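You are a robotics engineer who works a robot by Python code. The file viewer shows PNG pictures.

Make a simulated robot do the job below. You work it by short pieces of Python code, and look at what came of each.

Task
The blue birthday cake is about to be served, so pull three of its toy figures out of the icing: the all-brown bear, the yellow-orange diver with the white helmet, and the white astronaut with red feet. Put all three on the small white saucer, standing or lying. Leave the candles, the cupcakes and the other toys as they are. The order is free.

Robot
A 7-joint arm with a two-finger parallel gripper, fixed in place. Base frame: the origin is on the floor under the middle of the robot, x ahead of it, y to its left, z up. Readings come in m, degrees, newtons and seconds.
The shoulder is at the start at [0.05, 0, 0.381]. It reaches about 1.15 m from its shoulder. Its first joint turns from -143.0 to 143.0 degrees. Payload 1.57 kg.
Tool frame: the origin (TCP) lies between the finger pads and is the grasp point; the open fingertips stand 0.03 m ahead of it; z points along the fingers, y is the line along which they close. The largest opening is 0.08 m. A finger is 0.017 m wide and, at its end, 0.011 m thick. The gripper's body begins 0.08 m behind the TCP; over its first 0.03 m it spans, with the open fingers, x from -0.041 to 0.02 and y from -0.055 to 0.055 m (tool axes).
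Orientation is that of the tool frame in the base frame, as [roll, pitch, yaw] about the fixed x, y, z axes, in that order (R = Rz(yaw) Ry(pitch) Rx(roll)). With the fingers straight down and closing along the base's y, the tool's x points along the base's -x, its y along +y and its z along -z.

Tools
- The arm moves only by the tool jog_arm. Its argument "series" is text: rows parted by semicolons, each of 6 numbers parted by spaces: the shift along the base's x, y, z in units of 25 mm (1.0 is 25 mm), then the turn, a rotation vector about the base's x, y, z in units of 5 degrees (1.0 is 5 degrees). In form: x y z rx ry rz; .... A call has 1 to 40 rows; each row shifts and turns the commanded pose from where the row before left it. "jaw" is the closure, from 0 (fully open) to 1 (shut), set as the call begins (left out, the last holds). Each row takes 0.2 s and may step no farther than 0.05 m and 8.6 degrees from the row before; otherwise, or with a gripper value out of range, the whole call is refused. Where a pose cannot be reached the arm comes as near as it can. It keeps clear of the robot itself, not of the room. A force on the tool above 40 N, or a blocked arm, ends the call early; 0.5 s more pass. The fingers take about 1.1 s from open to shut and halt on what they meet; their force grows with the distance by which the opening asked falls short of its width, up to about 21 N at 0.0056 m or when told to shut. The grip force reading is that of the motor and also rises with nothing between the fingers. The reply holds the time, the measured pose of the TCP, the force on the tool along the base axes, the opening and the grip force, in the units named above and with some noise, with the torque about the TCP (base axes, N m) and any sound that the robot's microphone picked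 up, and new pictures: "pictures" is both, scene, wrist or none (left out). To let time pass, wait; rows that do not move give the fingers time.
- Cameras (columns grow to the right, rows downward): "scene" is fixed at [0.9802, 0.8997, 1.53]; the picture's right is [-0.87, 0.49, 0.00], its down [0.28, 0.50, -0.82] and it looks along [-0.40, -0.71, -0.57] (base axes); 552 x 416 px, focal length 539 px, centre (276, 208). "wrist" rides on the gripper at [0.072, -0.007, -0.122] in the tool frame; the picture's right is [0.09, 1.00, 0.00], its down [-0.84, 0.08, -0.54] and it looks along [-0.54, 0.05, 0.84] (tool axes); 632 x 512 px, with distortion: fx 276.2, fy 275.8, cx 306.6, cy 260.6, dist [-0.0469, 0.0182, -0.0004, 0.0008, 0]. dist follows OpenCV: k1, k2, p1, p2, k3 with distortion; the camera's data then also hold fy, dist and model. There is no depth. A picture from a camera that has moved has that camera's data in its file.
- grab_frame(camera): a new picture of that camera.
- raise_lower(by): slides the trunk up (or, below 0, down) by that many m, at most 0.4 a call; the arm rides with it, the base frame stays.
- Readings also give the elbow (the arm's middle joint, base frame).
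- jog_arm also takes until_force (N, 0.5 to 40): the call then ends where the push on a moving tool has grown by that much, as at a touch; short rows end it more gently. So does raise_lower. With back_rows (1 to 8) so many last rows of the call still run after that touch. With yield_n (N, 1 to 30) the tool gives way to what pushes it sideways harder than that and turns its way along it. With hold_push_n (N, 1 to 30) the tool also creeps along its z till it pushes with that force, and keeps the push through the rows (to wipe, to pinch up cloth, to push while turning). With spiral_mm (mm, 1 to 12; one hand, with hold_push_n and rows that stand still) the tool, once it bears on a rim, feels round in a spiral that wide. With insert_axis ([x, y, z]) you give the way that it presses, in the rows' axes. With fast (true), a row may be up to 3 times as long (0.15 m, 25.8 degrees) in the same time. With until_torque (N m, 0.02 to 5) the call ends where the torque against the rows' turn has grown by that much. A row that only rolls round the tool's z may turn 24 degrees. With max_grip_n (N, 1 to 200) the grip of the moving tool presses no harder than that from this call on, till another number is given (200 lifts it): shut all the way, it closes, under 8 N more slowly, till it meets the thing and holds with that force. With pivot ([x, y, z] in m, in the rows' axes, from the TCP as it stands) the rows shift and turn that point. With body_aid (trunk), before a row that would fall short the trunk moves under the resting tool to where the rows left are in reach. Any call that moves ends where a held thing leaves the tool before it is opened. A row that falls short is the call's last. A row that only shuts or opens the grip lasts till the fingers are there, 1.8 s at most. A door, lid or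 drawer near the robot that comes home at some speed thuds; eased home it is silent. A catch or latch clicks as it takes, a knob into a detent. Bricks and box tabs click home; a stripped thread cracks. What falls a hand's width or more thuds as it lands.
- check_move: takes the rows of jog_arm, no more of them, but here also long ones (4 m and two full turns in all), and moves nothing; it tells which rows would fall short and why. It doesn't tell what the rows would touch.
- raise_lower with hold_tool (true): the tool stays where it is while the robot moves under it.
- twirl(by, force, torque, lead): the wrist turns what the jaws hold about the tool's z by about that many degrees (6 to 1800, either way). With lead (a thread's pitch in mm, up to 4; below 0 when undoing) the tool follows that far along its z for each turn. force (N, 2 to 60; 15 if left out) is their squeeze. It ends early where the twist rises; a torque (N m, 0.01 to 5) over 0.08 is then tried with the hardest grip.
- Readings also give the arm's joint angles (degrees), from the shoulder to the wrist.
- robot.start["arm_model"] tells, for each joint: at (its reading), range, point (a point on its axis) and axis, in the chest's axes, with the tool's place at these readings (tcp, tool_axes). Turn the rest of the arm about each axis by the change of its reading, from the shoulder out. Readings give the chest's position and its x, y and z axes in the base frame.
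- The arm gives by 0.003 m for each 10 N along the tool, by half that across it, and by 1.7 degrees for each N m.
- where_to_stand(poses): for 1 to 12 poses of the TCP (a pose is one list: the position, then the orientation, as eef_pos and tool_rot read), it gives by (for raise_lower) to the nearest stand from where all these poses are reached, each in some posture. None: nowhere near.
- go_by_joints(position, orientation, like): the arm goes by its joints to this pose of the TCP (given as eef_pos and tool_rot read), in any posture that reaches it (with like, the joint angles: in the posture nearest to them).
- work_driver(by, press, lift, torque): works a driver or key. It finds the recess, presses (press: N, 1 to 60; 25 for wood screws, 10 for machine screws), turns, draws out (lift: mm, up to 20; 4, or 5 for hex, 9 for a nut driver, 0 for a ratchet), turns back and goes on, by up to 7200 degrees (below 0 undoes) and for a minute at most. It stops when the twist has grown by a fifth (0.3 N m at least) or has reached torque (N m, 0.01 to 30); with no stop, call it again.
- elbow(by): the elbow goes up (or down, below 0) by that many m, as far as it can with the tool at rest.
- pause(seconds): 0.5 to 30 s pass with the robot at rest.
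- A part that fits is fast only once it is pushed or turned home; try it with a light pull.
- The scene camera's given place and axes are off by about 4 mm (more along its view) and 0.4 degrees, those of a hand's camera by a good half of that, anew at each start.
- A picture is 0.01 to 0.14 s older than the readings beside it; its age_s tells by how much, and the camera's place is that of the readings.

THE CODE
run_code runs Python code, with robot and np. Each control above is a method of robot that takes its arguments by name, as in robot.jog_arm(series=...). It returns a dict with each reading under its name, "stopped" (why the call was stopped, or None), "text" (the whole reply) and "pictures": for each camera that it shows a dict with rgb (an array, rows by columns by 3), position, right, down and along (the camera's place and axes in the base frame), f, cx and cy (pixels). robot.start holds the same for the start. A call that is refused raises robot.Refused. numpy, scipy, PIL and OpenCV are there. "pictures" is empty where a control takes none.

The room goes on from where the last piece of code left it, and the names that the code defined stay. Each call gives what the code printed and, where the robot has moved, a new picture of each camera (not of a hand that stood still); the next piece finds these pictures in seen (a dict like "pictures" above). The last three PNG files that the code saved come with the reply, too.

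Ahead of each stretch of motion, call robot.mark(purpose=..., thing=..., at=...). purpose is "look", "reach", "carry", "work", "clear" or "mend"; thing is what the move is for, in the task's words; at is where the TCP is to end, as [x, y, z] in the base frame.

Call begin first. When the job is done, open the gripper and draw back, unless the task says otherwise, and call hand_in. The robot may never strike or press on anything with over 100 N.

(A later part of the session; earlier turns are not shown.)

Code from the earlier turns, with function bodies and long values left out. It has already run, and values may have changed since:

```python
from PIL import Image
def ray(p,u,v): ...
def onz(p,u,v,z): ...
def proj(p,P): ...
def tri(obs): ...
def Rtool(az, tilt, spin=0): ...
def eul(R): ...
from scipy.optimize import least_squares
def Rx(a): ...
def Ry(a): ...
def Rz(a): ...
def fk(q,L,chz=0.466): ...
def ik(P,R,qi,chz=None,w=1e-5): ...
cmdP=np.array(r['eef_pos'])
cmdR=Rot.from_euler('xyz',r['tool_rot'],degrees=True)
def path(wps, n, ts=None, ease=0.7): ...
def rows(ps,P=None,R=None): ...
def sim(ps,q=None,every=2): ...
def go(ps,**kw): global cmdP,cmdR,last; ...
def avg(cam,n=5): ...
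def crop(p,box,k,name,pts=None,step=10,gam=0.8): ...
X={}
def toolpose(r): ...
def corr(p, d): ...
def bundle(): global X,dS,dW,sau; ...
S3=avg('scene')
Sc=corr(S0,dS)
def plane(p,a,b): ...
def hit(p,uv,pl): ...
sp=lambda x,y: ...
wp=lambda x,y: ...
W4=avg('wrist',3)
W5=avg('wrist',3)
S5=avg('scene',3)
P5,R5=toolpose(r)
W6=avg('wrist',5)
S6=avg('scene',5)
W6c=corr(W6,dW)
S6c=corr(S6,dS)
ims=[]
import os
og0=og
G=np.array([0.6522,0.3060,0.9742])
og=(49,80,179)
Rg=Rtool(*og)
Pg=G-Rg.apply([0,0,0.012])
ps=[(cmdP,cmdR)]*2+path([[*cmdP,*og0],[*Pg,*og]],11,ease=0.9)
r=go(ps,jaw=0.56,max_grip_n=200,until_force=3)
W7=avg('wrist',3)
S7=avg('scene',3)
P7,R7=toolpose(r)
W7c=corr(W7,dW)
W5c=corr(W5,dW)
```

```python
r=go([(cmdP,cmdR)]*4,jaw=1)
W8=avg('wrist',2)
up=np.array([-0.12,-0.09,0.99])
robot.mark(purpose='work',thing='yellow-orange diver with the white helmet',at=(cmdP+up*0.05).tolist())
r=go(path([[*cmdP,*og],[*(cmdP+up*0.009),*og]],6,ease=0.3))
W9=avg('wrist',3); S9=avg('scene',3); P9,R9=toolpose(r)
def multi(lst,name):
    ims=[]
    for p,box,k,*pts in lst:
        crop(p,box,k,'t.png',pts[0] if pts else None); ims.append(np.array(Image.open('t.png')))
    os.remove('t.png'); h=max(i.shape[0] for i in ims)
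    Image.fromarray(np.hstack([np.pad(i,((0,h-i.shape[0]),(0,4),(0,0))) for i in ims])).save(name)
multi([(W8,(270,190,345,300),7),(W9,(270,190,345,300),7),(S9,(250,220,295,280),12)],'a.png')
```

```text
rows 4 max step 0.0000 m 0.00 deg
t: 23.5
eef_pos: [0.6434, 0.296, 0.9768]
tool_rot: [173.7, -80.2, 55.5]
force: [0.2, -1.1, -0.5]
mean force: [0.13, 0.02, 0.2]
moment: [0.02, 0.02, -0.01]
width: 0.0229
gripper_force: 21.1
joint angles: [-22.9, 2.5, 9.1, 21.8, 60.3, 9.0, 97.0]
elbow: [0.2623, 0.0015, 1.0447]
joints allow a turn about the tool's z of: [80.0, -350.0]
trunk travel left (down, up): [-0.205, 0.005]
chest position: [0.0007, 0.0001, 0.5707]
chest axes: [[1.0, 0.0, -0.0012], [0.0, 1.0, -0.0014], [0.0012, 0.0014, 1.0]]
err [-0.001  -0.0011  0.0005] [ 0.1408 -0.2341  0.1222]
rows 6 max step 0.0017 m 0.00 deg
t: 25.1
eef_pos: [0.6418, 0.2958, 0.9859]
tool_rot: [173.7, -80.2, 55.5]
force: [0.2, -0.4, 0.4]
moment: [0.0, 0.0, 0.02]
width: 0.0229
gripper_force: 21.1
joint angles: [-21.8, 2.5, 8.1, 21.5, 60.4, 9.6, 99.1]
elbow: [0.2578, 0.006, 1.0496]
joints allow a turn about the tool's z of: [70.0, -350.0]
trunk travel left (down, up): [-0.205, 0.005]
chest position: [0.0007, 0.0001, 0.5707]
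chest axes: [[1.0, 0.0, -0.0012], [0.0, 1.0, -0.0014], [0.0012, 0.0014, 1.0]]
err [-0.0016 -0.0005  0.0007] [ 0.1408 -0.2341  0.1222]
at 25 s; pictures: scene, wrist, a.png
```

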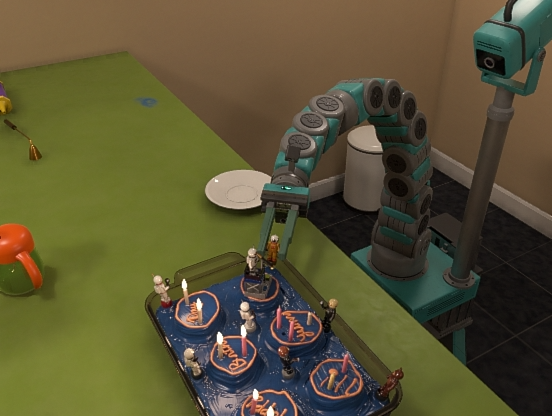

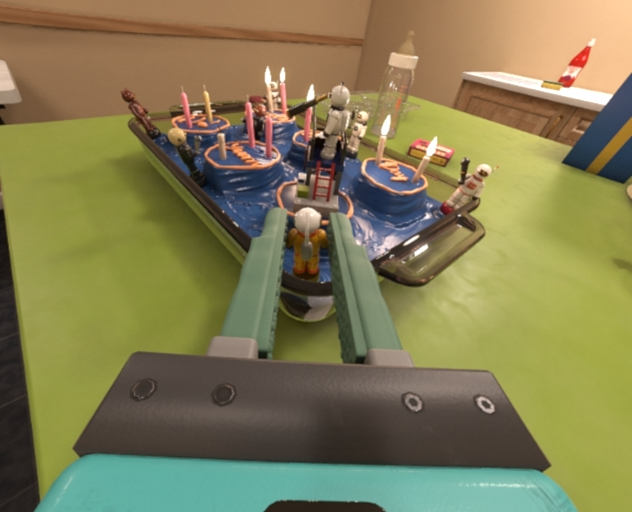

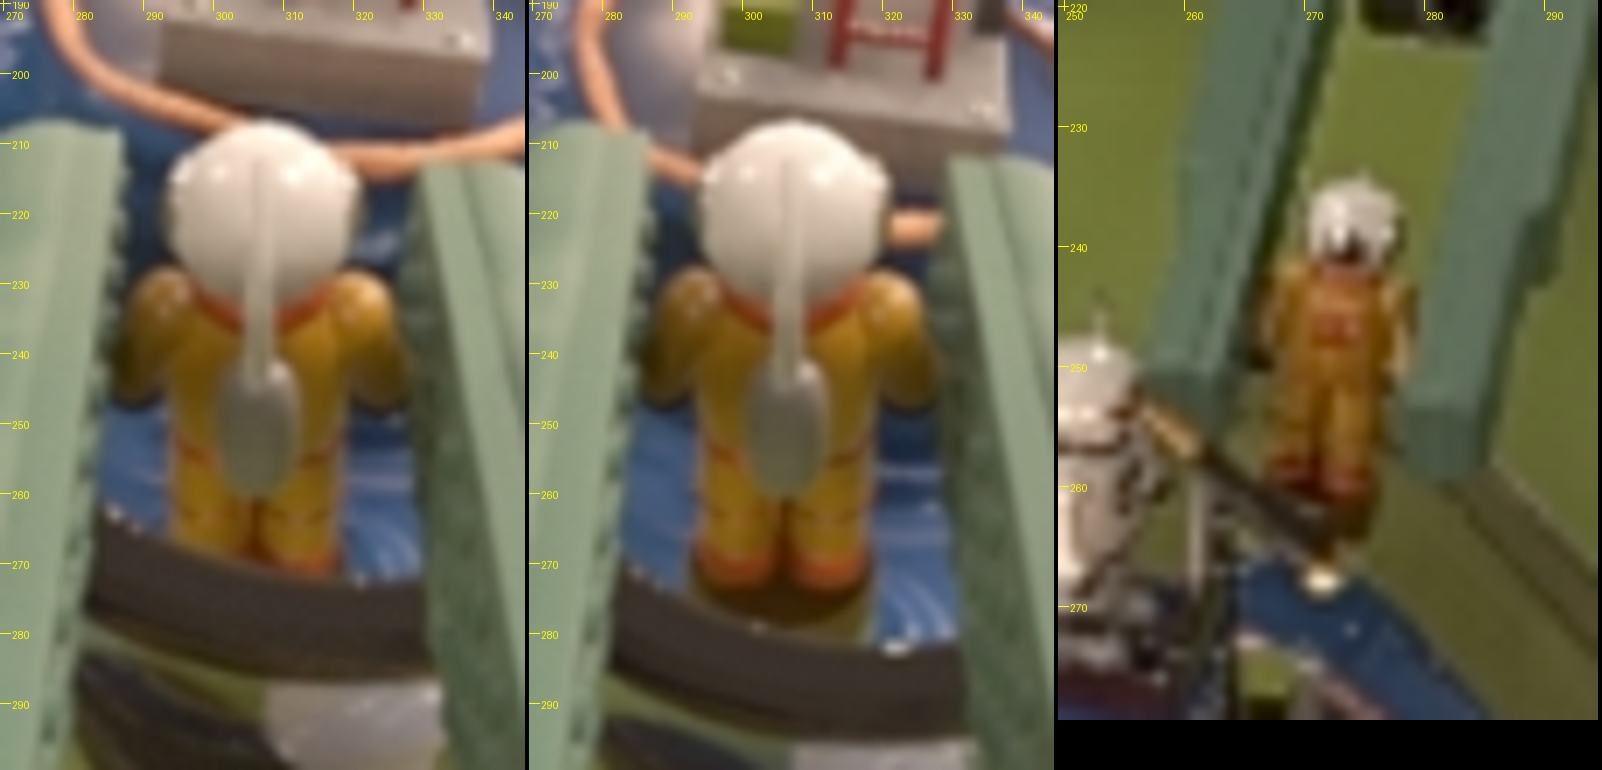

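```python
SC=np.array([0.5772,0.043]); dirv=lambda a:np.array([np.cos(np.radians(a)),np.sin(np.radians(a))])
A=SC+0.022*dirv(-30)
op=(28,71,179); Rp=Rtool(*op); gt=np.array([-0.002,0,0.011])
Ph=np.r_[A,0.968]-Rp.apply(gt)
robot.mark(purpose='carry',thing='yellow-orange diver with the white helmet',at=(Ph-[0,0,0.02]).tolist())
ps=path([[*cmdP,*og],[*(cmdP+[-0.004,-0.004,0.026]),48.5,79.5,179],[0.625,0.245,1.025,45,77,179],[0.598,0.09,1.008,33,72.5,179],[*Ph,*op]],22,ts=[0,.2,.38,.72,1],ease=0.6)
sim(ps,every=3); print(robot.check_move(series=rows(ps))['text'])
r=go(ps)
W10=avg('wrist',4); S10=avg('scene',6); P10,R10=toolpose(r)
ang=np.radians(np.arange(0,360,15)); ring=lambda R_,z,c=SC:np.c_[c[0]+R_*np.cos(ang),c[1]+R_*np.sin(ang),np.full(len(ang),z)]
crop(corr(W10,dW),(130,150,440,370),4,'a.png',np.vstack([ring(.076,.9297),ring(.034,.915)]),step=20)
multi([(W10,(270,190,345,300),8),(S10,(210,145,270,215),13)],'b.png')
```

```text
0 [0.6433 0.2962 0.9886] tip [0.6627 0.3185 0.9834] cam [0.5664 0.2204 1.0806] [-22.   3.   8.  21.  60.  10. 100.] 0.0
3 [0.6416 0.2946 1.0029] tip [0.661  0.3169 0.9976] cam [0.5647 0.2193 1.0953] [-20.   3.   6.  21.  59.  10. 105.] 0.0
6 [0.6349 0.2806 1.0184] tip [0.6548 0.3023 1.0126] cam [0.5576 0.2081 1.1127] [-17.   2.   5.  20.  57.  11. 110.] 0.0
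9 [0.6199 0.2212 1.0242] tip [0.6411 0.2411 1.017 ] cam [0.5404 0.1579 1.1232] [-10.   1.   4.  21.  53.  13. 115.] 0.0
12 [0.6047 0.1317 1.0153] tip [0.6279 0.1487 1.0068] cam [0.5218 0.0812 1.1188] [ -1.  -1.   5.  22.  49.  13. 117.] 0.0
15 [0.595  0.0725 1.0027] tip [0.6193 0.0874 0.9935] cam [0.5107 0.0303 1.1087] [  5.  -2.   6.  23.  47.  14. 116.] 0.0
18 [0.5898 0.0408 0.9862] tip [0.6146 0.0546 0.9766] cam [0.5049 0.003  1.0935] [  8.  -2.   7.  24.  46.  13. 114.] 0.0
21 [0.5876 0.0275 0.9735] tip [0.6127 0.0408 0.9637] cam [ 0.5026 -0.0084  1.0811] [  9.  -3.   7.  25.  46.  13. 112.] 0.0
rows 22 max step 0.0315 m 2.55 deg
every row is in reach
rows 22 max step 0.0315 m 2.55 deg
t: 30.4
eef_pos: [0.5864, 0.0285, 0.9749]
tool_rot: [177.1, -71.2, 31.1]
force: [-0.1, -0.1, -0.2]
moment: [0.01, 0.01, 0.03]
width: 0.0229
gripper_force: 21.0
joint angles: [10.1, -2.7, 6.9, 24.8, 47.3, 13.1, 111.6]
elbow: [0.1301, -0.0719, 1.0736]
joints allow a turn about the tool's z of: [70.0, -360.0]
trunk travel left (down, up): [-0.205, 0.005]
chest position: [0.0002, 0.001, 0.5695]
chest axes: [[1.0, 0.0, -0.0004], [0.0, 1.0, -0.0006], [0.0004, 0.0006, 1.0]]
err [-0.0012  0.001   0.0014] [ 0.1168 -0.1927  0.0326]
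at 30 s; pictures: scene, wrist, a.png, b.png
```

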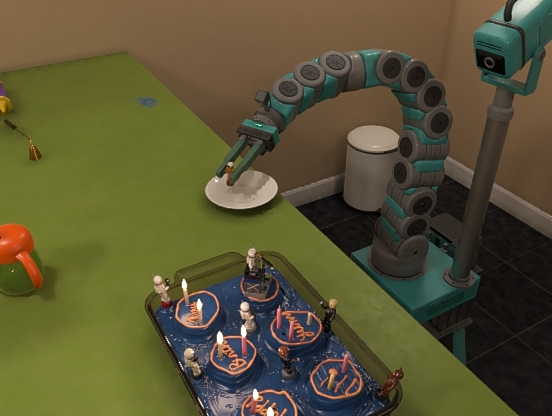

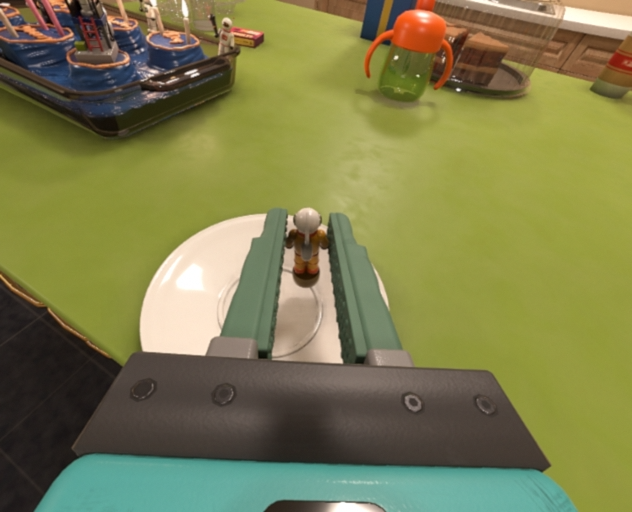

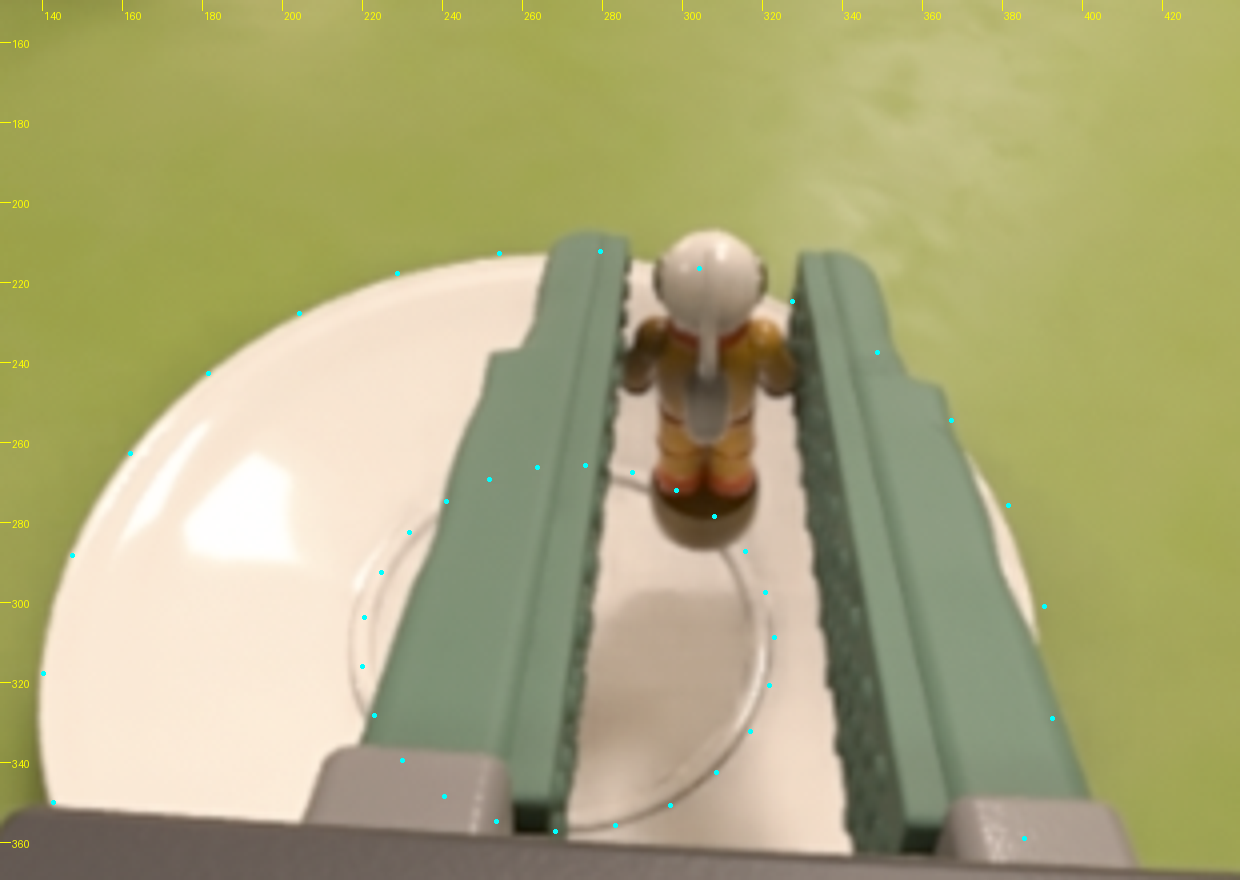

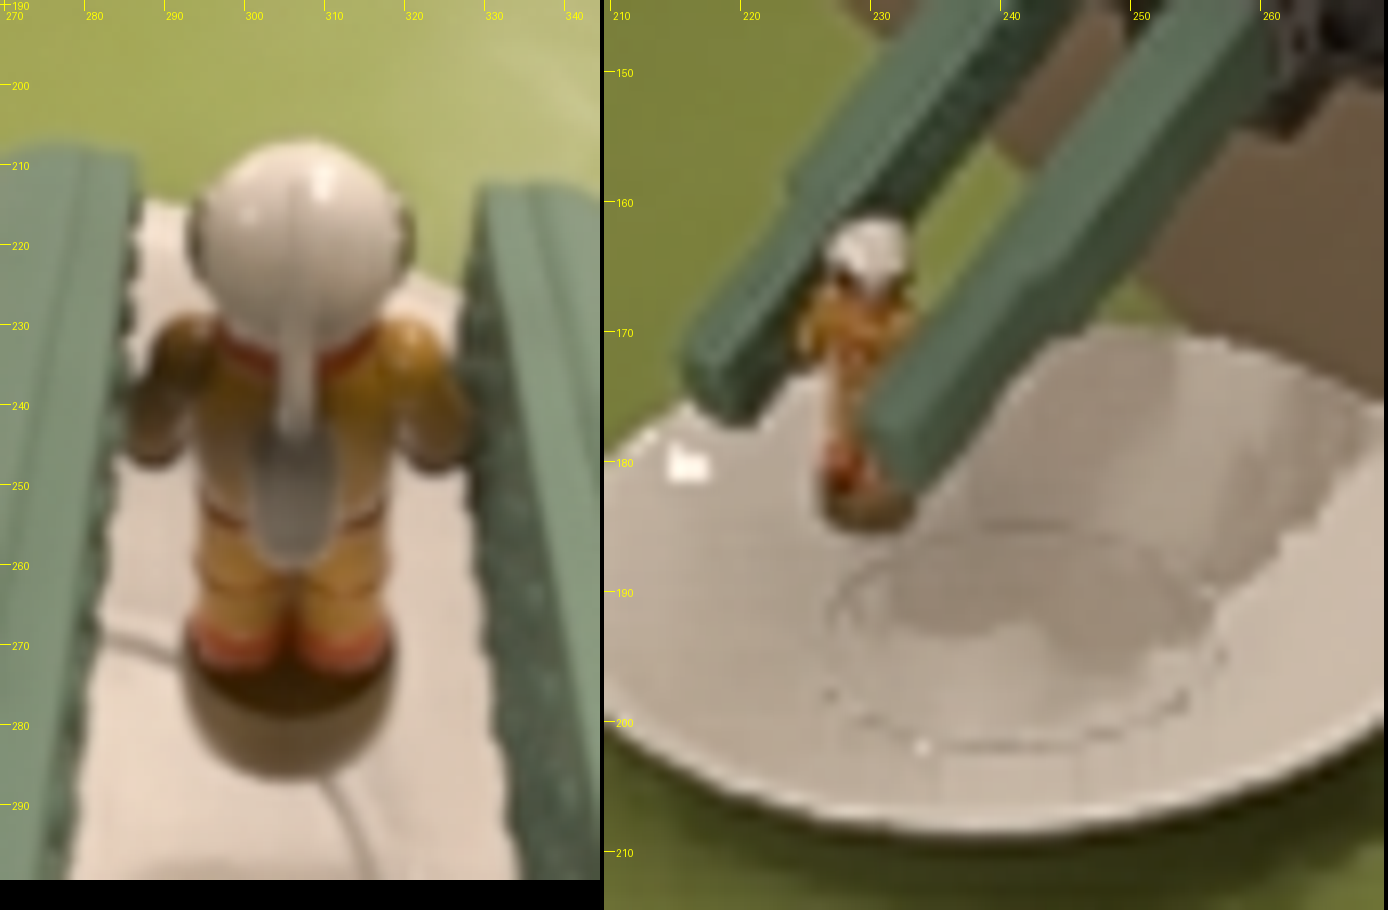

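```python
W10c=corr(W10,dW)
h,e=tri([(Sc,229.7,164.4),(W10c,307.1,220.3)]); b,e2=tri([(Sc,229.5,183.5),(W10c,305.3,277.3)])
print(h,e,b,e2); a=(h-b)/np.linalg.norm(h-b); print(np.linalg.norm(h-b),a,'tool',R10.inv().apply(h-P10),R10.inv().apply(b-P10),R10.inv().apply(a))
W9c=corr(W9,dW)
h9,e=tri([(Sc,274,238.3),(W9c,307.1,220.3)]); b9,e2=tri([(Sc,270.7,263.2),(W9c,305.3,277.3)])
a9=(h9-b9)/np.linalg.norm(h9-b9); print(e,e2,np.linalg.norm(h9-b9),R9.inv().apply(h9-P9),R9.inv().apply(b9-P9),R9.inv().apply(a9))
wellW=[(219.5,308),(224,288),(236,277),(286,270),(314,291),(320,308),(316,331),(298,349),(275,356)]
wellS=[(195+x/8-.5,100+y/8-.5) for x,y in [(245,755),(290,700),(375,682),(460,700),(502,760),(455,805),(365,821),(285,803)]]
def f(x): return [np.linalg.norm(onz(c,u,v,x[2])[:2]-x[:2])-x[3] for c,l in((W10c,wellW),(Sc,wellS)) for u,v in l]
rr=least_squares(f,[.577,.043,.915,.033]); print(rr.x,np.abs(rr.fun).max()); well=rr.x
multi([(W10,(150,5,270,100),9)],'a.png')
```

```text
[0.5949 0.0341 0.9857] [0.0009, 0.0009] [0.5959 0.0299 0.9383] [0.0012, 0.0012]
0.04753032071654903 [-0.0213  0.0872  0.996 ] tool [ 0.0135 -0.0007  0.0061] [-0.0318  0.0027  0.0204] [ 0.9515 -0.0706 -0.2996]
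[0.0003, 0.0003] [0.0001, 0.0001] 0.04808260029008074 [ 0.0141 -0.0008  0.0055] [-0.0315  0.0026  0.0202] [ 0.949  -0.0702 -0.3073]
[0.5766 0.0436 0.916  0.0333] 0.00191062945354694
at 30 s; pictures: a.png
```

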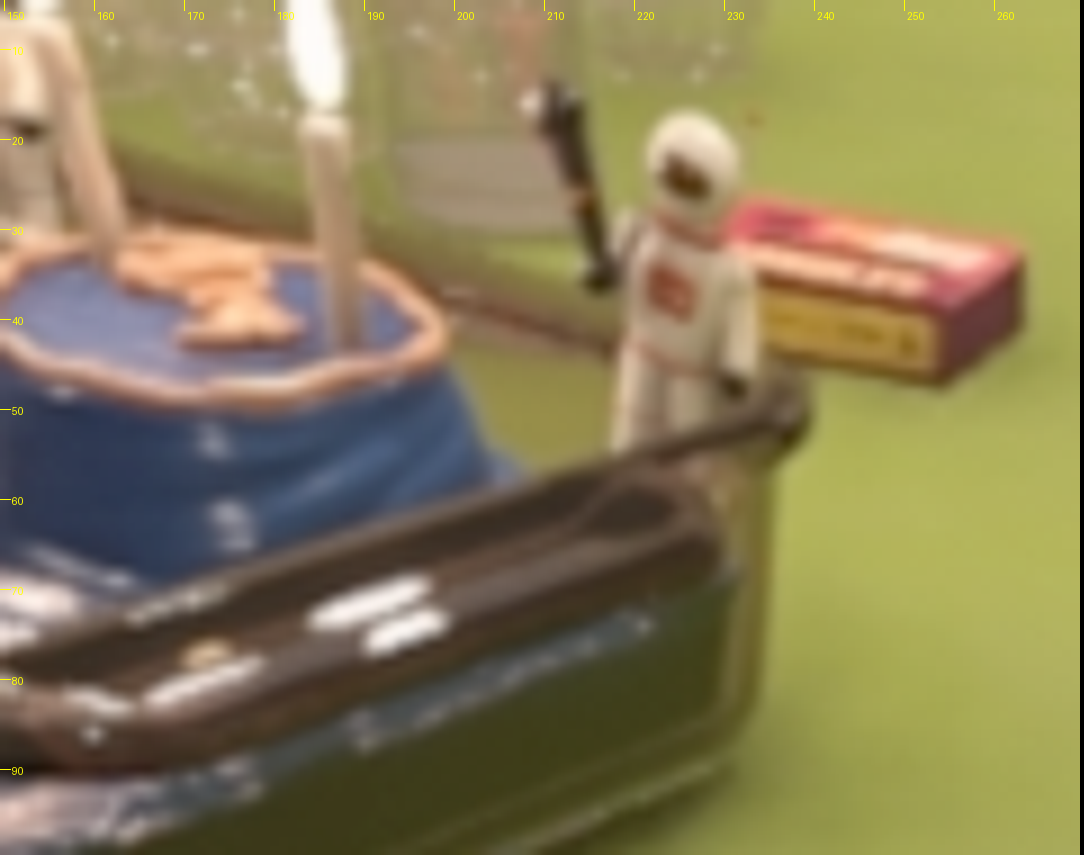

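```python
def upright(a_t,az):
    r=least_squares(lambda x:Rtool(az,*x).apply(a_t)[:2],[70,180]); return (az,*r.x)
SC=well[:2].copy(); A=SC+0.0205*dirv(-30)
a_t=np.array([0.95,-0.07,-0.303]); b_t=np.array([-0.0316,0.0026,0.0203])
op2=upright(a_t,28); Rp=Rtool(*op2); print(op2)
Pd=np.r_[A,0.915]-Rp.apply(b_t)+[0.0007,-0.0005,0]
robot.mark(purpose='carry',thing='yellow-orange diver with the white helmet',at=Pd.tolist())
ps=path([[*cmdP,*op],[*(Pd+[0,0,0.002]),*op2]],7,ease=0.6)+[(Pd+[0,0,0.002-0.0007*i],Rp) for i in range(1,11)]
r=go(ps,until_force=1.8)
W11=avg('wrist',3); S11=avg('scene',4); P11,R11=toolpose(r); print('foot',P11+R11.apply(b_t))
multi([(W11,(260,190,355,310),7),(S11,(210,145,270,215),12)],'b.png')
```

```text
(28, np.float64(72.35491138004583), np.float64(184.21417852264156))
rows 17 max step 0.0037 m 1.00 deg
t: 33.2
eef_pos: [0.5848, 0.0276, 0.9531]
tool_rot: [-167.5, -71.8, 15.2]
force: [0.1, -0.5, -0.4]
moment: [0.02, 0.0, 0.0]
width: 0.0229
gripper_force: 21.3
joint angles: [9.3, -3.0, 9.1, 26.3, 48.2, 11.4, 111.0]
elbow: [0.1317, -0.0872, 1.0625]
joints allow a turn about the tool's z of: [70.0, -360.0]
trunk travel left (down, up): [-0.205, 0.005]
chest position: [0.0002, 0.0009, 0.5695]
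chest axes: [[1.0, 0.0, -0.0004], [0.0, 1.0, -0.0006], [0.0004, 0.0006, 1.0]]
stopped in row 12: the force on the tool changed by as much as was asked; the commanded pose now lies on the row's line, as far along as the tool got
err [0. 0. 0.] [0. 0. 0.]
foot [0.5935 0.0319 0.9167]
at 33 s; pictures: scene, wrist, b.png
```

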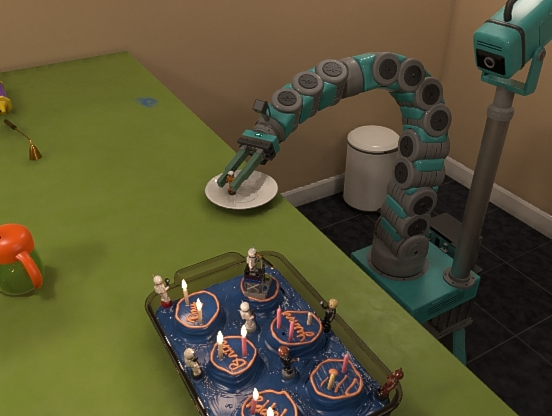

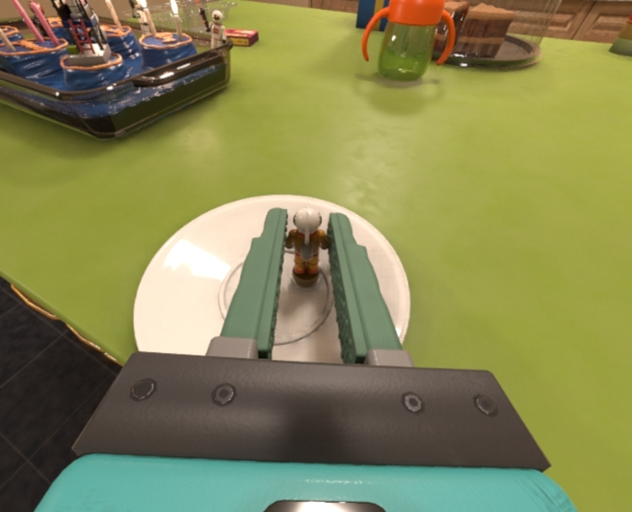

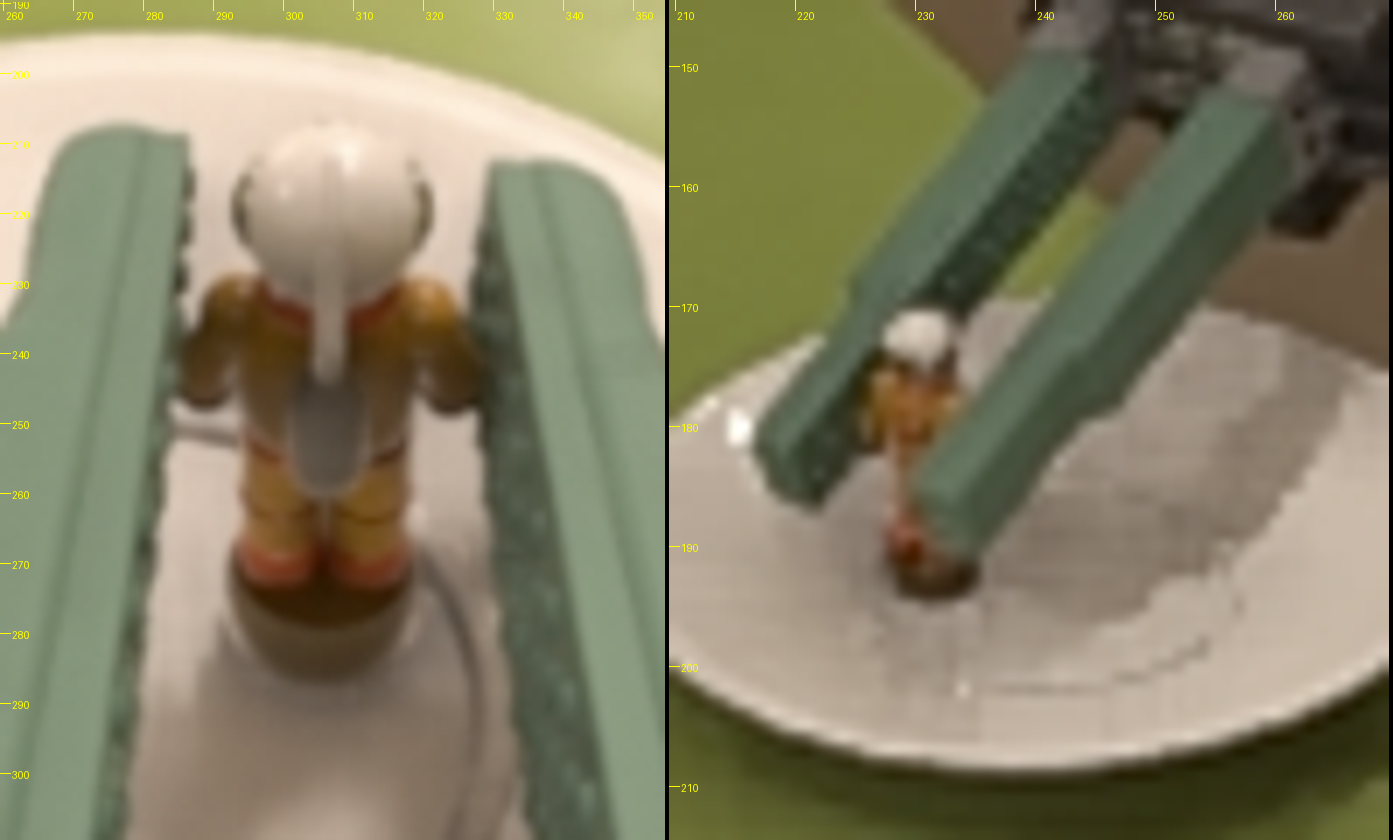

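```python
W4c=corr(W4,dW)
bp=np.vstack([X['bhead'],X['bbase']])
multi([(W4c,(128,33,188,108),9,bp),(W7c,(106,68,166,143),9,bp),(Sc,(368,358,413,413),12,bp)],'a.png')
for v in (W4c,W7c,W6c): print(proj(v,bp))
```

```text
[[143.9105  47.6161]
 [169.4234  89.9395]]
[[120.5475  82.802 ]
 [148.1077 122.1017]]
[[162.4038  94.8589]
 [183.3479 128.0546]]
at 33 s; pictures: a.png
```

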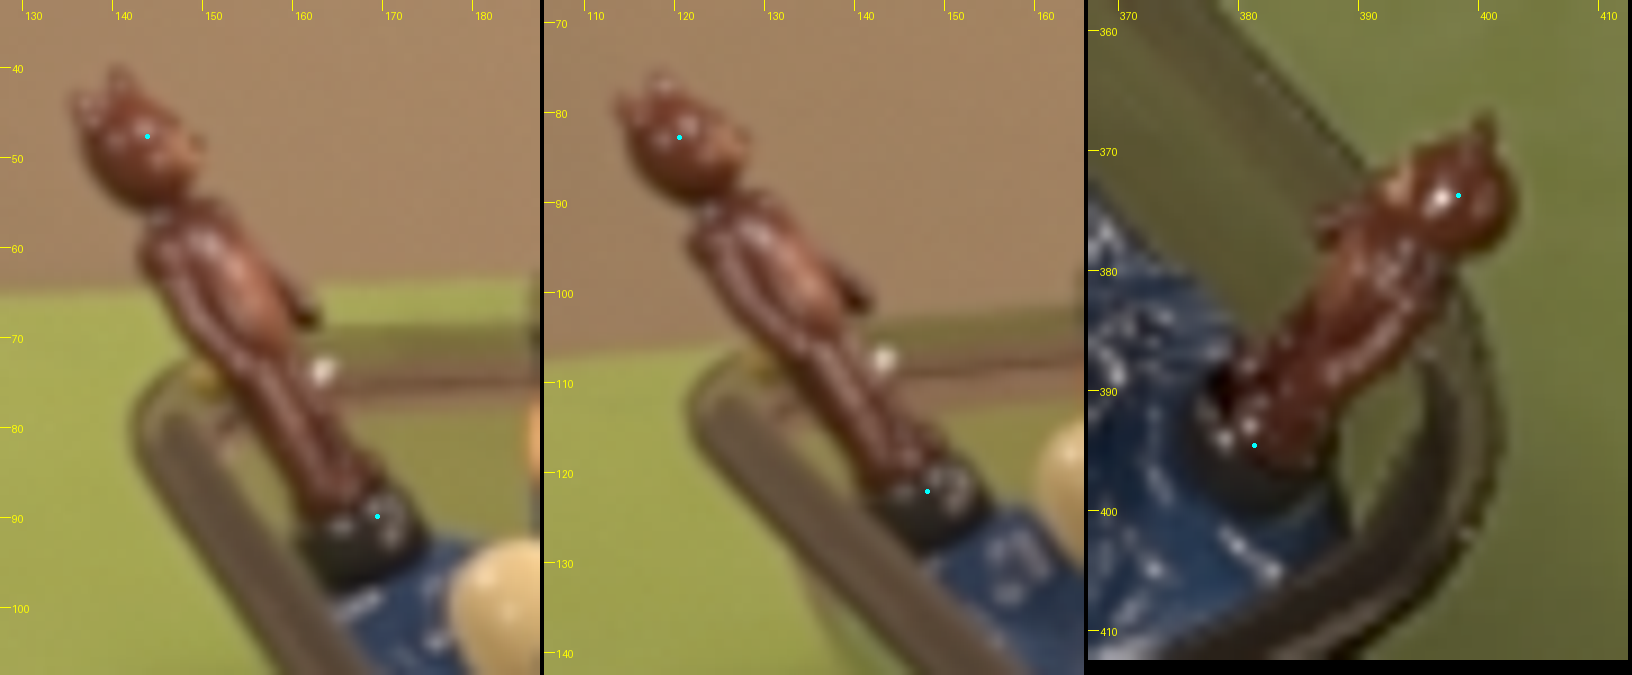

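```python
B={}
for n,(a,b) in dict(earR=((400.4,367.5),(114.5,78.5)),earL=((400.8,373.8),(118.6,76)),handR=((387.3,376.7),(134.5,106)),handL=((388,388.5),(140.7,101)),head=((398.4,373.8),(121.2,83.6)),base=((382,392.5),(147.2,121.3))).items():
    B[n],e=tri([(Sc,*a),(W7c,*b)]); print(n,B[n],e)
for k in ('ear','hand'): d=B[k+'L']-B[k+'R']; print(k,np.degrees(np.arctan2(d[1],d[0])),np.linalg.norm(d))
ba=B['head']-B['base']; print(np.linalg.norm(ba)); ba/=np.linalg.norm(ba); print(ba)
Gb=B['head']-0.0115*ba
for az in (40,50):
  for tilt in (75,80):
    l=Rtool(az,tilt,180).inv().apply(ba); sp_=180+np.degrees(np.arctan2(l[1],l[0])); R_=Rtool(az,tilt,sp_); P_=Gb-R_.apply([0,0,0.011])
    print(az,tilt,sp_,R_.inv().apply(ba),P_)
    for d in (0,0.04,0.06):
        q,e=ik(P_+[0,0,d],R_,np.array([-40,10,0,12,30,8,130.]),0.5695); print('   ',d,q.round(),round(e,4))
```

```text
earR [0.6358 0.5982 0.9933] [0.0002, 0.0002]
earL [0.6418 0.606  0.9939] [0.0001, 0.0001]
handR [0.6447 0.5877 0.9697] [0.0005, 0.0005]
handL [0.6555 0.6022 0.9702] [0.0005, 0.0005]
head [0.641  0.6014 0.988 ] [0.0003, 0.0003]
base [0.6549 0.5931 0.9512] [0.0004, 0.0004]
ear 52.441651855238405 0.009849529801872004
hand 53.28587440517269 0.018105115369458535
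0.04019725657777543
[-0.3461  0.2055  0.9154]
40 75 155.91607225307007 [ 0.9308  0.     -0.3654] [0.6368 0.5922 0.9804]
    0 [-35.  12.  -8.   8.  -1.  11. 170.] 0.0
    0.04 [-41.  14.  -4.   5.  -6.  15. 167.] 0.0
    0.06 [-45.  16.  -2.   1.  -8.  18. 165.] 0.0
40 80 156.61516544403665 [ 0.957 -0.    -0.29 ] [0.6366 0.592  0.9794]
    0 [-23.  11. -15.   9.   9.   8. 172.] 0.0001
    0.04 [-35.  13.  -7.   8.  -4.  10. 172.] 0.0
    0.06 [-39.  13.  -5.   6.  -6.  12. 170.] 0.0
50 75 155.39717450055826 [ 0.954   0.     -0.2998] [0.6381 0.5909 0.9804]
    0 [-38.  12.  -3.   9.  18.  11. 142.] 0.0
    0.04 [-40.  14.  -2.   5.  12.  15. 147.] 0.0
    0.06 [-41.  16.  -1.   1.  10.  18. 148.] 0.0
50 80 155.95570514088237 [ 0.9748 -0.     -0.223 ] [0.638  0.5907 0.9794]
    0 [-39.  12.  -2.  12.  26.   7. 133.] 0.0
    0.04 [-38.  13.  -3.   8.  19.  10. 142.] 0.0
    0.06 [-39.  13.  -2.   6.  15.  12. 145.] 0.0
at 33 s; pictures: none, as the robot has not moved
```

```python
ob=(48,78,156); Rb=Rtool(*ob); Pb=Gb-Rb.apply([0,0,0.010]); Pbpre=Pb-Rb.apply([0,0,0.048])+[0,0,0.002]
back=cmdP+np.r_[-0.028*dirv(28),0.026]
ps=path([[*cmdP,*op2],[*back,*op2],[0.542,0.07,1.018,31,73,182],[0.548,0.33,1.03,41,76,168],[0.577,0.51,1.004,47,78,157],[*Pbpre,*ob]],28,ts=[0,.19,.35,.6,.84,1],ease=0.5)
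sim(ps,every=3); ck=robot.check_move(series=rows(ps+[(Pb,Rb),(Pb+0.045*ba,Rb)]))['text']; print(ck)
robot.mark(purpose='clear',thing='yellow-orange diver with the white helmet',at=back.tolist())
r=go([(cmdP,cmdR)]*1,jaw=0.56)
Wt=avg('wrist',2); St=avg('scene',3)
multi([(Wt,(260,190,355,310),7),(St,(210,145,270,215),12)],'b.png')
```

```text
0 [0.5821 0.0239 0.9548] tip [0.6073 0.0373 0.9457] cam [ 0.498  -0.0189  1.0607] [ 10.  -3.   9.  26.  48.  11. 111.] 0.0
3 [0.5715 0.0159 0.9644] tip [0.5967 0.0293 0.9553] cam [ 0.4874 -0.0269  1.0703] [ 12.  -3.   9.  26.  47.  12. 113.] 0.0
6 [0.5584 0.015  0.9817] tip [0.5836 0.0285 0.9726] cam [ 0.4743 -0.0278  1.0876] [ 13.  -4.   8.  26.  46.  13. 116.] 0.0
9 [0.5428 0.0571 1.0144] tip [0.5676 0.0716 1.0056] cam [0.4587 0.0122 1.1194] [  9.  -5.   6.  25.  47.  14. 120.] 0.0
12 [0.5433 0.165  1.0256] tip [0.5669 0.1815 1.0174] cam [0.4571 0.1177 1.1278] [ -4.  -4.   2.  25.  51.  12. 120.] 0.0
15 [0.5476 0.3199 1.03  ] tip [0.5696 0.3389 1.0227] cam [0.4568 0.2699 1.1268] [-20.  -2.  -4.  23.  55.   9. 120.] 0.0
18 [0.5589 0.4318 1.02  ] tip [0.5798 0.4524 1.0134] cam [0.4637 0.3796 1.1113] [-27.   2.  -7.  20.  55.   8. 118.] 0.0
21 [0.5761 0.5074 1.0046] tip [0.5961 0.5288 0.9983] cam [0.4784 0.4534 1.0921] [-28.   5.  -9.  17.  54.   7. 120.] 0.0
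24 [0.5927 0.5425 0.9965] tip [0.6124 0.5643 0.9903] cam [0.4951 0.4877 1.0836] [-25.   7. -11.  15.  50.   8. 127.] 0.0
27 [0.607  0.5568 0.9916] tip [0.6266 0.5786 0.9853] cam [0.5094 0.5017 1.0785] [-24.   8. -12.  13.  47.   8. 131.] 0.0
rows 30 max step 0.0542 m 4.06 deg
every row is in reach
rows 1 max step 0.0000 m 0.00 deg
t: 34.0
eef_pos: [0.5853, 0.027, 0.9514]
tool_rot: [-166.6, -72.1, 14.0]
force: [0.3, 0.8, -0.6]
mean force: [0.14, 0.07, 0.54]
moment: [0.01, 0.0, 0.0]
width: 0.035
gripper_force: 0.0
joint angles: [9.1, -3.0, 9.5, 26.4, 48.2, 11.2, 110.6]
elbow: [0.1346, -0.0908, 1.0632]
joints allow a turn about the tool's z of: [70.0, -360.0]
trunk travel left (down, up): [-0.205, 0.005]
chest position: [0.0002, 0.0009, 0.5695]
chest axes: [[1.0, 0.0, -0.0004], [0.0, 1.0, -0.0006], [0.0004, 0.0006, 1.0]]
err [ 0.0005 -0.0006 -0.0017] [ 0.3455 -0.22   -0.3443]
at 34 s; pictures: scene, wrist, b.png
```

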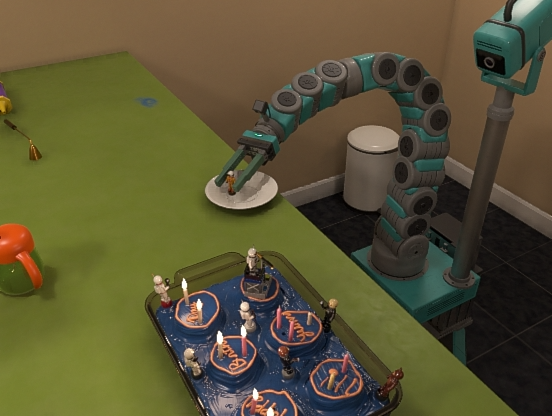

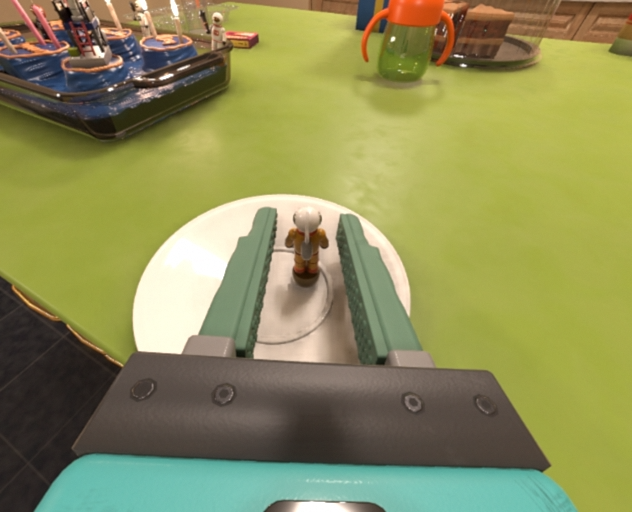

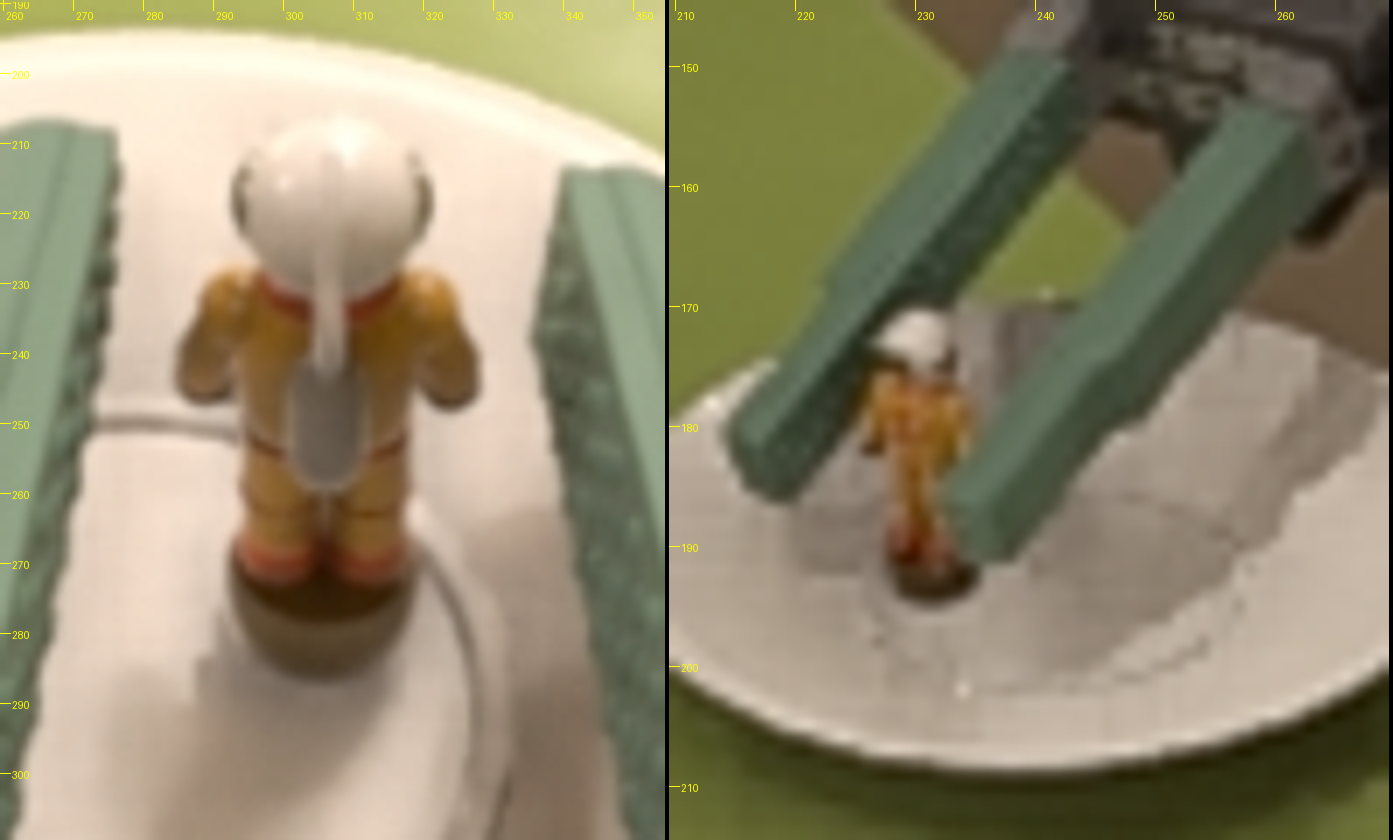

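```python
cmdP=np.array([0.5853,0.0273,0.952]); cmdR=Rp
back=cmdP+np.r_[-0.032*dirv(28),0.028]
r=go(path([[*cmdP,*op2],[*back,*op2]],5,ease=0.5))
robot.mark(purpose='reach',thing='all-brown bear',at=Pb.tolist())
ps=path([[*back,*op2],[0.542,0.07,1.018,31,73,182],[0.548,0.33,1.03,41,76,168],[0.577,0.51,1.004,47,78,157],[*Pbpre,*ob]],26,ts=[0,.17,.5,.81,1],ease=0.5)
r=go(ps,jaw=0.65)
W12=avg('wrist',4); S12=avg('scene',4); P12,R12=toolpose(r); W12c=corr(W12,dW)
w=r['width']/2+.001
tips=P12+R12.apply([[x,y,.03] for x in(-.0085,.0085) for y in (-w,w)])
bp=np.vstack(list(B.values())+[Gb,tips])
multi([(W12c,(265,165,350,270),8,bp),(corr(S12,dS),(368,330,438,413),10,bp)],'a.png')
```

```text
rows 5 max step 0.0105 m 0.00 deg
t: 35.4
eef_pos: [0.5568, 0.014, 0.9795]
tool_rot: [-166.6, -72.1, 14.0]
force: [-0.3, -0.6, 0.1]
moment: [0.04, 0.0, -0.03]
width: 0.035
gripper_force: 0.1
joint angles: [13.7, -4.0, 8.4, 25.8, 47.8, 13.6, 113.8]
elbow: [0.1039, -0.0835, 1.0689]
joints allow a turn about the tool's z of: [70.0, -360.0]
trunk travel left (down, up): [-0.205, 0.005]
chest position: [0.0001, 0.0009, 0.5695]
chest axes: [[1.0, 0.0, -0.0001], [0.0, 1.0, -0.0006], [0.0001, 0.0006, 1.0]]
err [-0.0002  0.0017 -0.0005] [ 0.1727 -0.1893  0.0352]
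rows 26 max step 0.0424 m 3.20 deg
t: 41.8
eef_pos: [0.606, 0.5569, 0.9927]
tool_rot: [117.8, -63.2, 112.8]
force: [0.8, 0.2, 0.1]
moment: [-0.01, 0.01, 0.04]
width: 0.0282
gripper_force: 0.1
joint angles: [-15.9, 7.7, -16.0, 12.5, 56.0, 8.8, 129.8]
elbow: [0.2475, 0.222, 1.0127]
joints allow a turn about the tool's z of: [40.0, -340.0]
trunk travel left (down, up): [-0.205, 0.005]
chest position: [0.0003, 0.0019, 0.57]
chest axes: [[1.0, 0.0, -0.0013], [0.0, 1.0, -0.0028], [0.0013, 0.0028, 1.0]]
err [-0.001   0.0001  0.0011] [-0.1535  0.0372  0.0181]
at 42 s; pictures: scene, wrist, a.png
```

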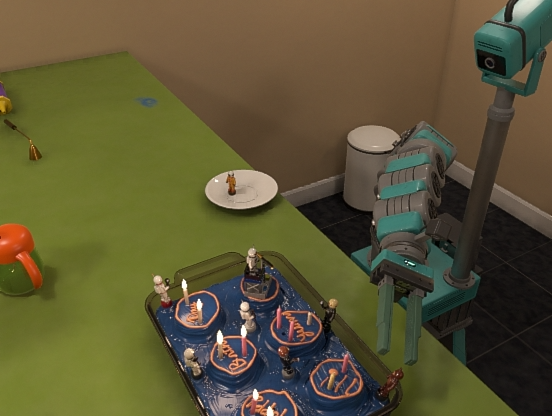

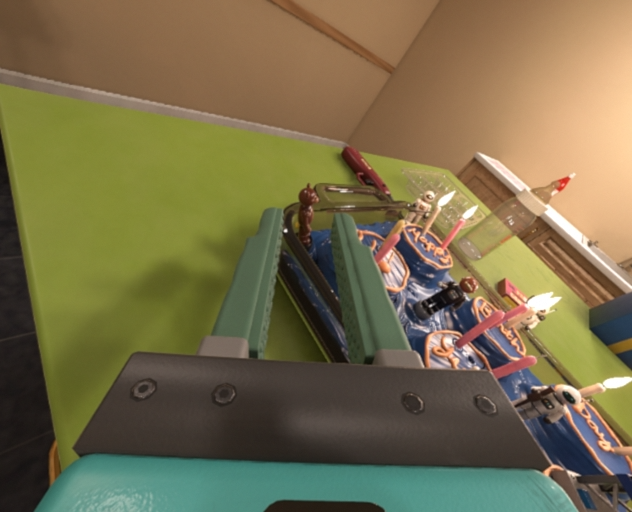

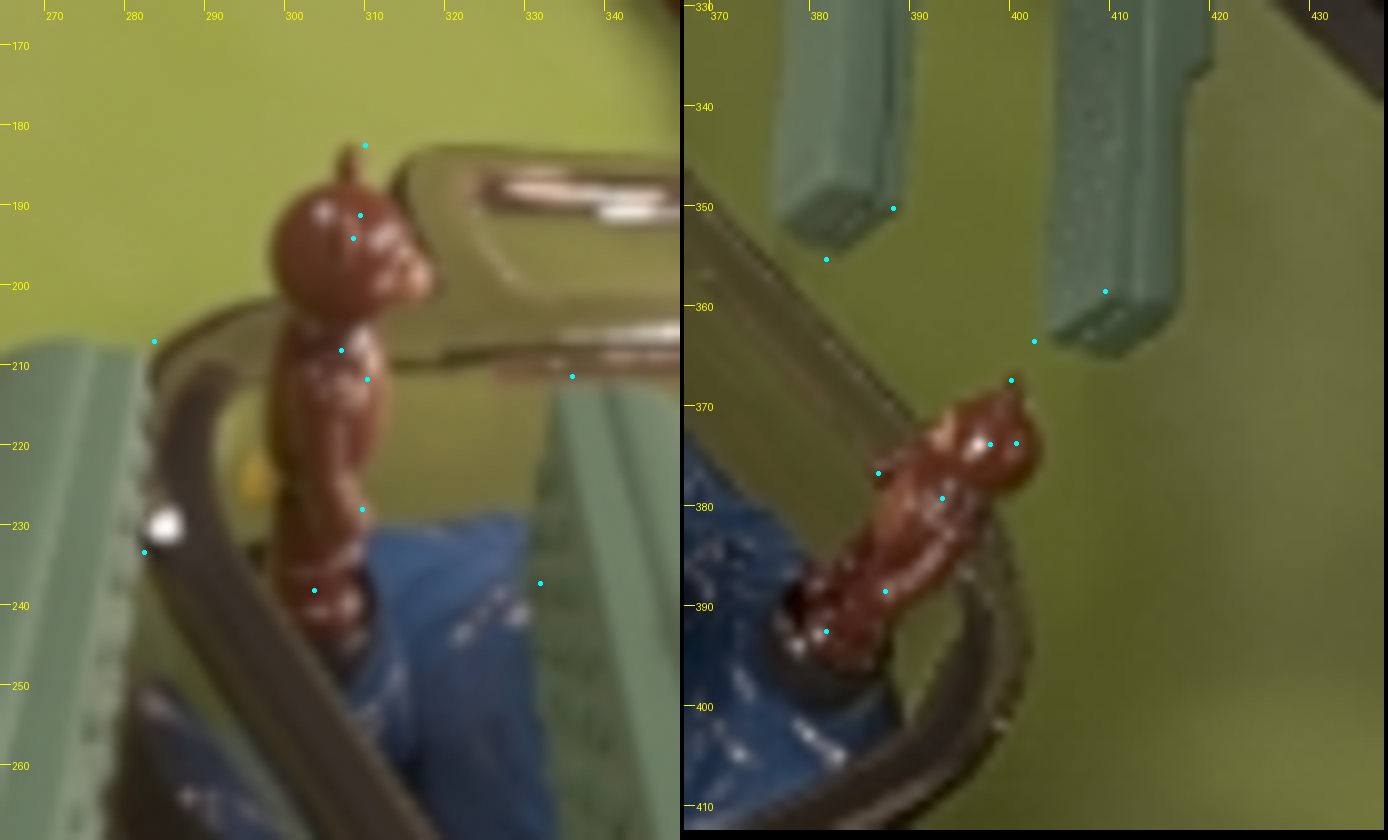

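```python
rimpx=[(322,283),(305,258),(295,244),(287.5,232),(286.5,222),(287.5,212),(296,206),(318,205),(335,205.5)]
for z in (0.961,):
    rim=np.array([onz(W12c,u+1.8,v,z) for u,v in rimpx]); print(rim)
print([onz(Sc,u,v,0.961) for u,v in [(385,367),(397,384),(399,392),(396,402),(388,408),(375,414)]])
h,e=tri([(Sc,398.4,373.8),(W12c,306.7+1.8,196)]); print(h,e)
b,e=tri([(Sc,382,392.5),(W12c,303+1.8,238.5)]); print(b,e,(h-b)/np.linalg.norm(h-b))
t_,e=tri([(Sc,391.5,381.5),(W12c,305.4+1.8,214.5)]); print(t_,e,np.linalg.norm(t_-h))
multi([(W12c,(270,170,420,300),7)],'a.png')
```

```text
[[0.6353 0.5495 0.961 ]
 [0.6349 0.57   0.961 ]
 [0.6342 0.5823 0.961 ]
 [0.6345 0.5931 0.961 ]
 [0.6395 0.6022 0.961 ]
 [0.6466 0.6118 0.961 ]
 [0.6593 0.6177 0.961 ]
 [0.685  0.6181 0.961 ]
 [0.7066 0.6169 0.961 ]]
[array([0.6317, 0.5695, 0.961 ]), array([0.6355, 0.5978, 0.961 ]), array([0.6412, 0.6083, 0.961 ]), array([0.6538, 0.6176, 0.961 ]), array([0.6677, 0.6192, 0.961 ]), array([0.6864, 0.6179, 0.961 ])]
[0.6404 0.6007 0.9874] [0.0003, 0.0003]
[0.6549 0.5929 0.9516] [0.0005, 0.0005] [-0.3694  0.1986  0.9078]
[0.6465 0.5976 0.9731] [0.0004, 0.0004] 0.01587601826459978
at 42 s; pictures: a.png
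```

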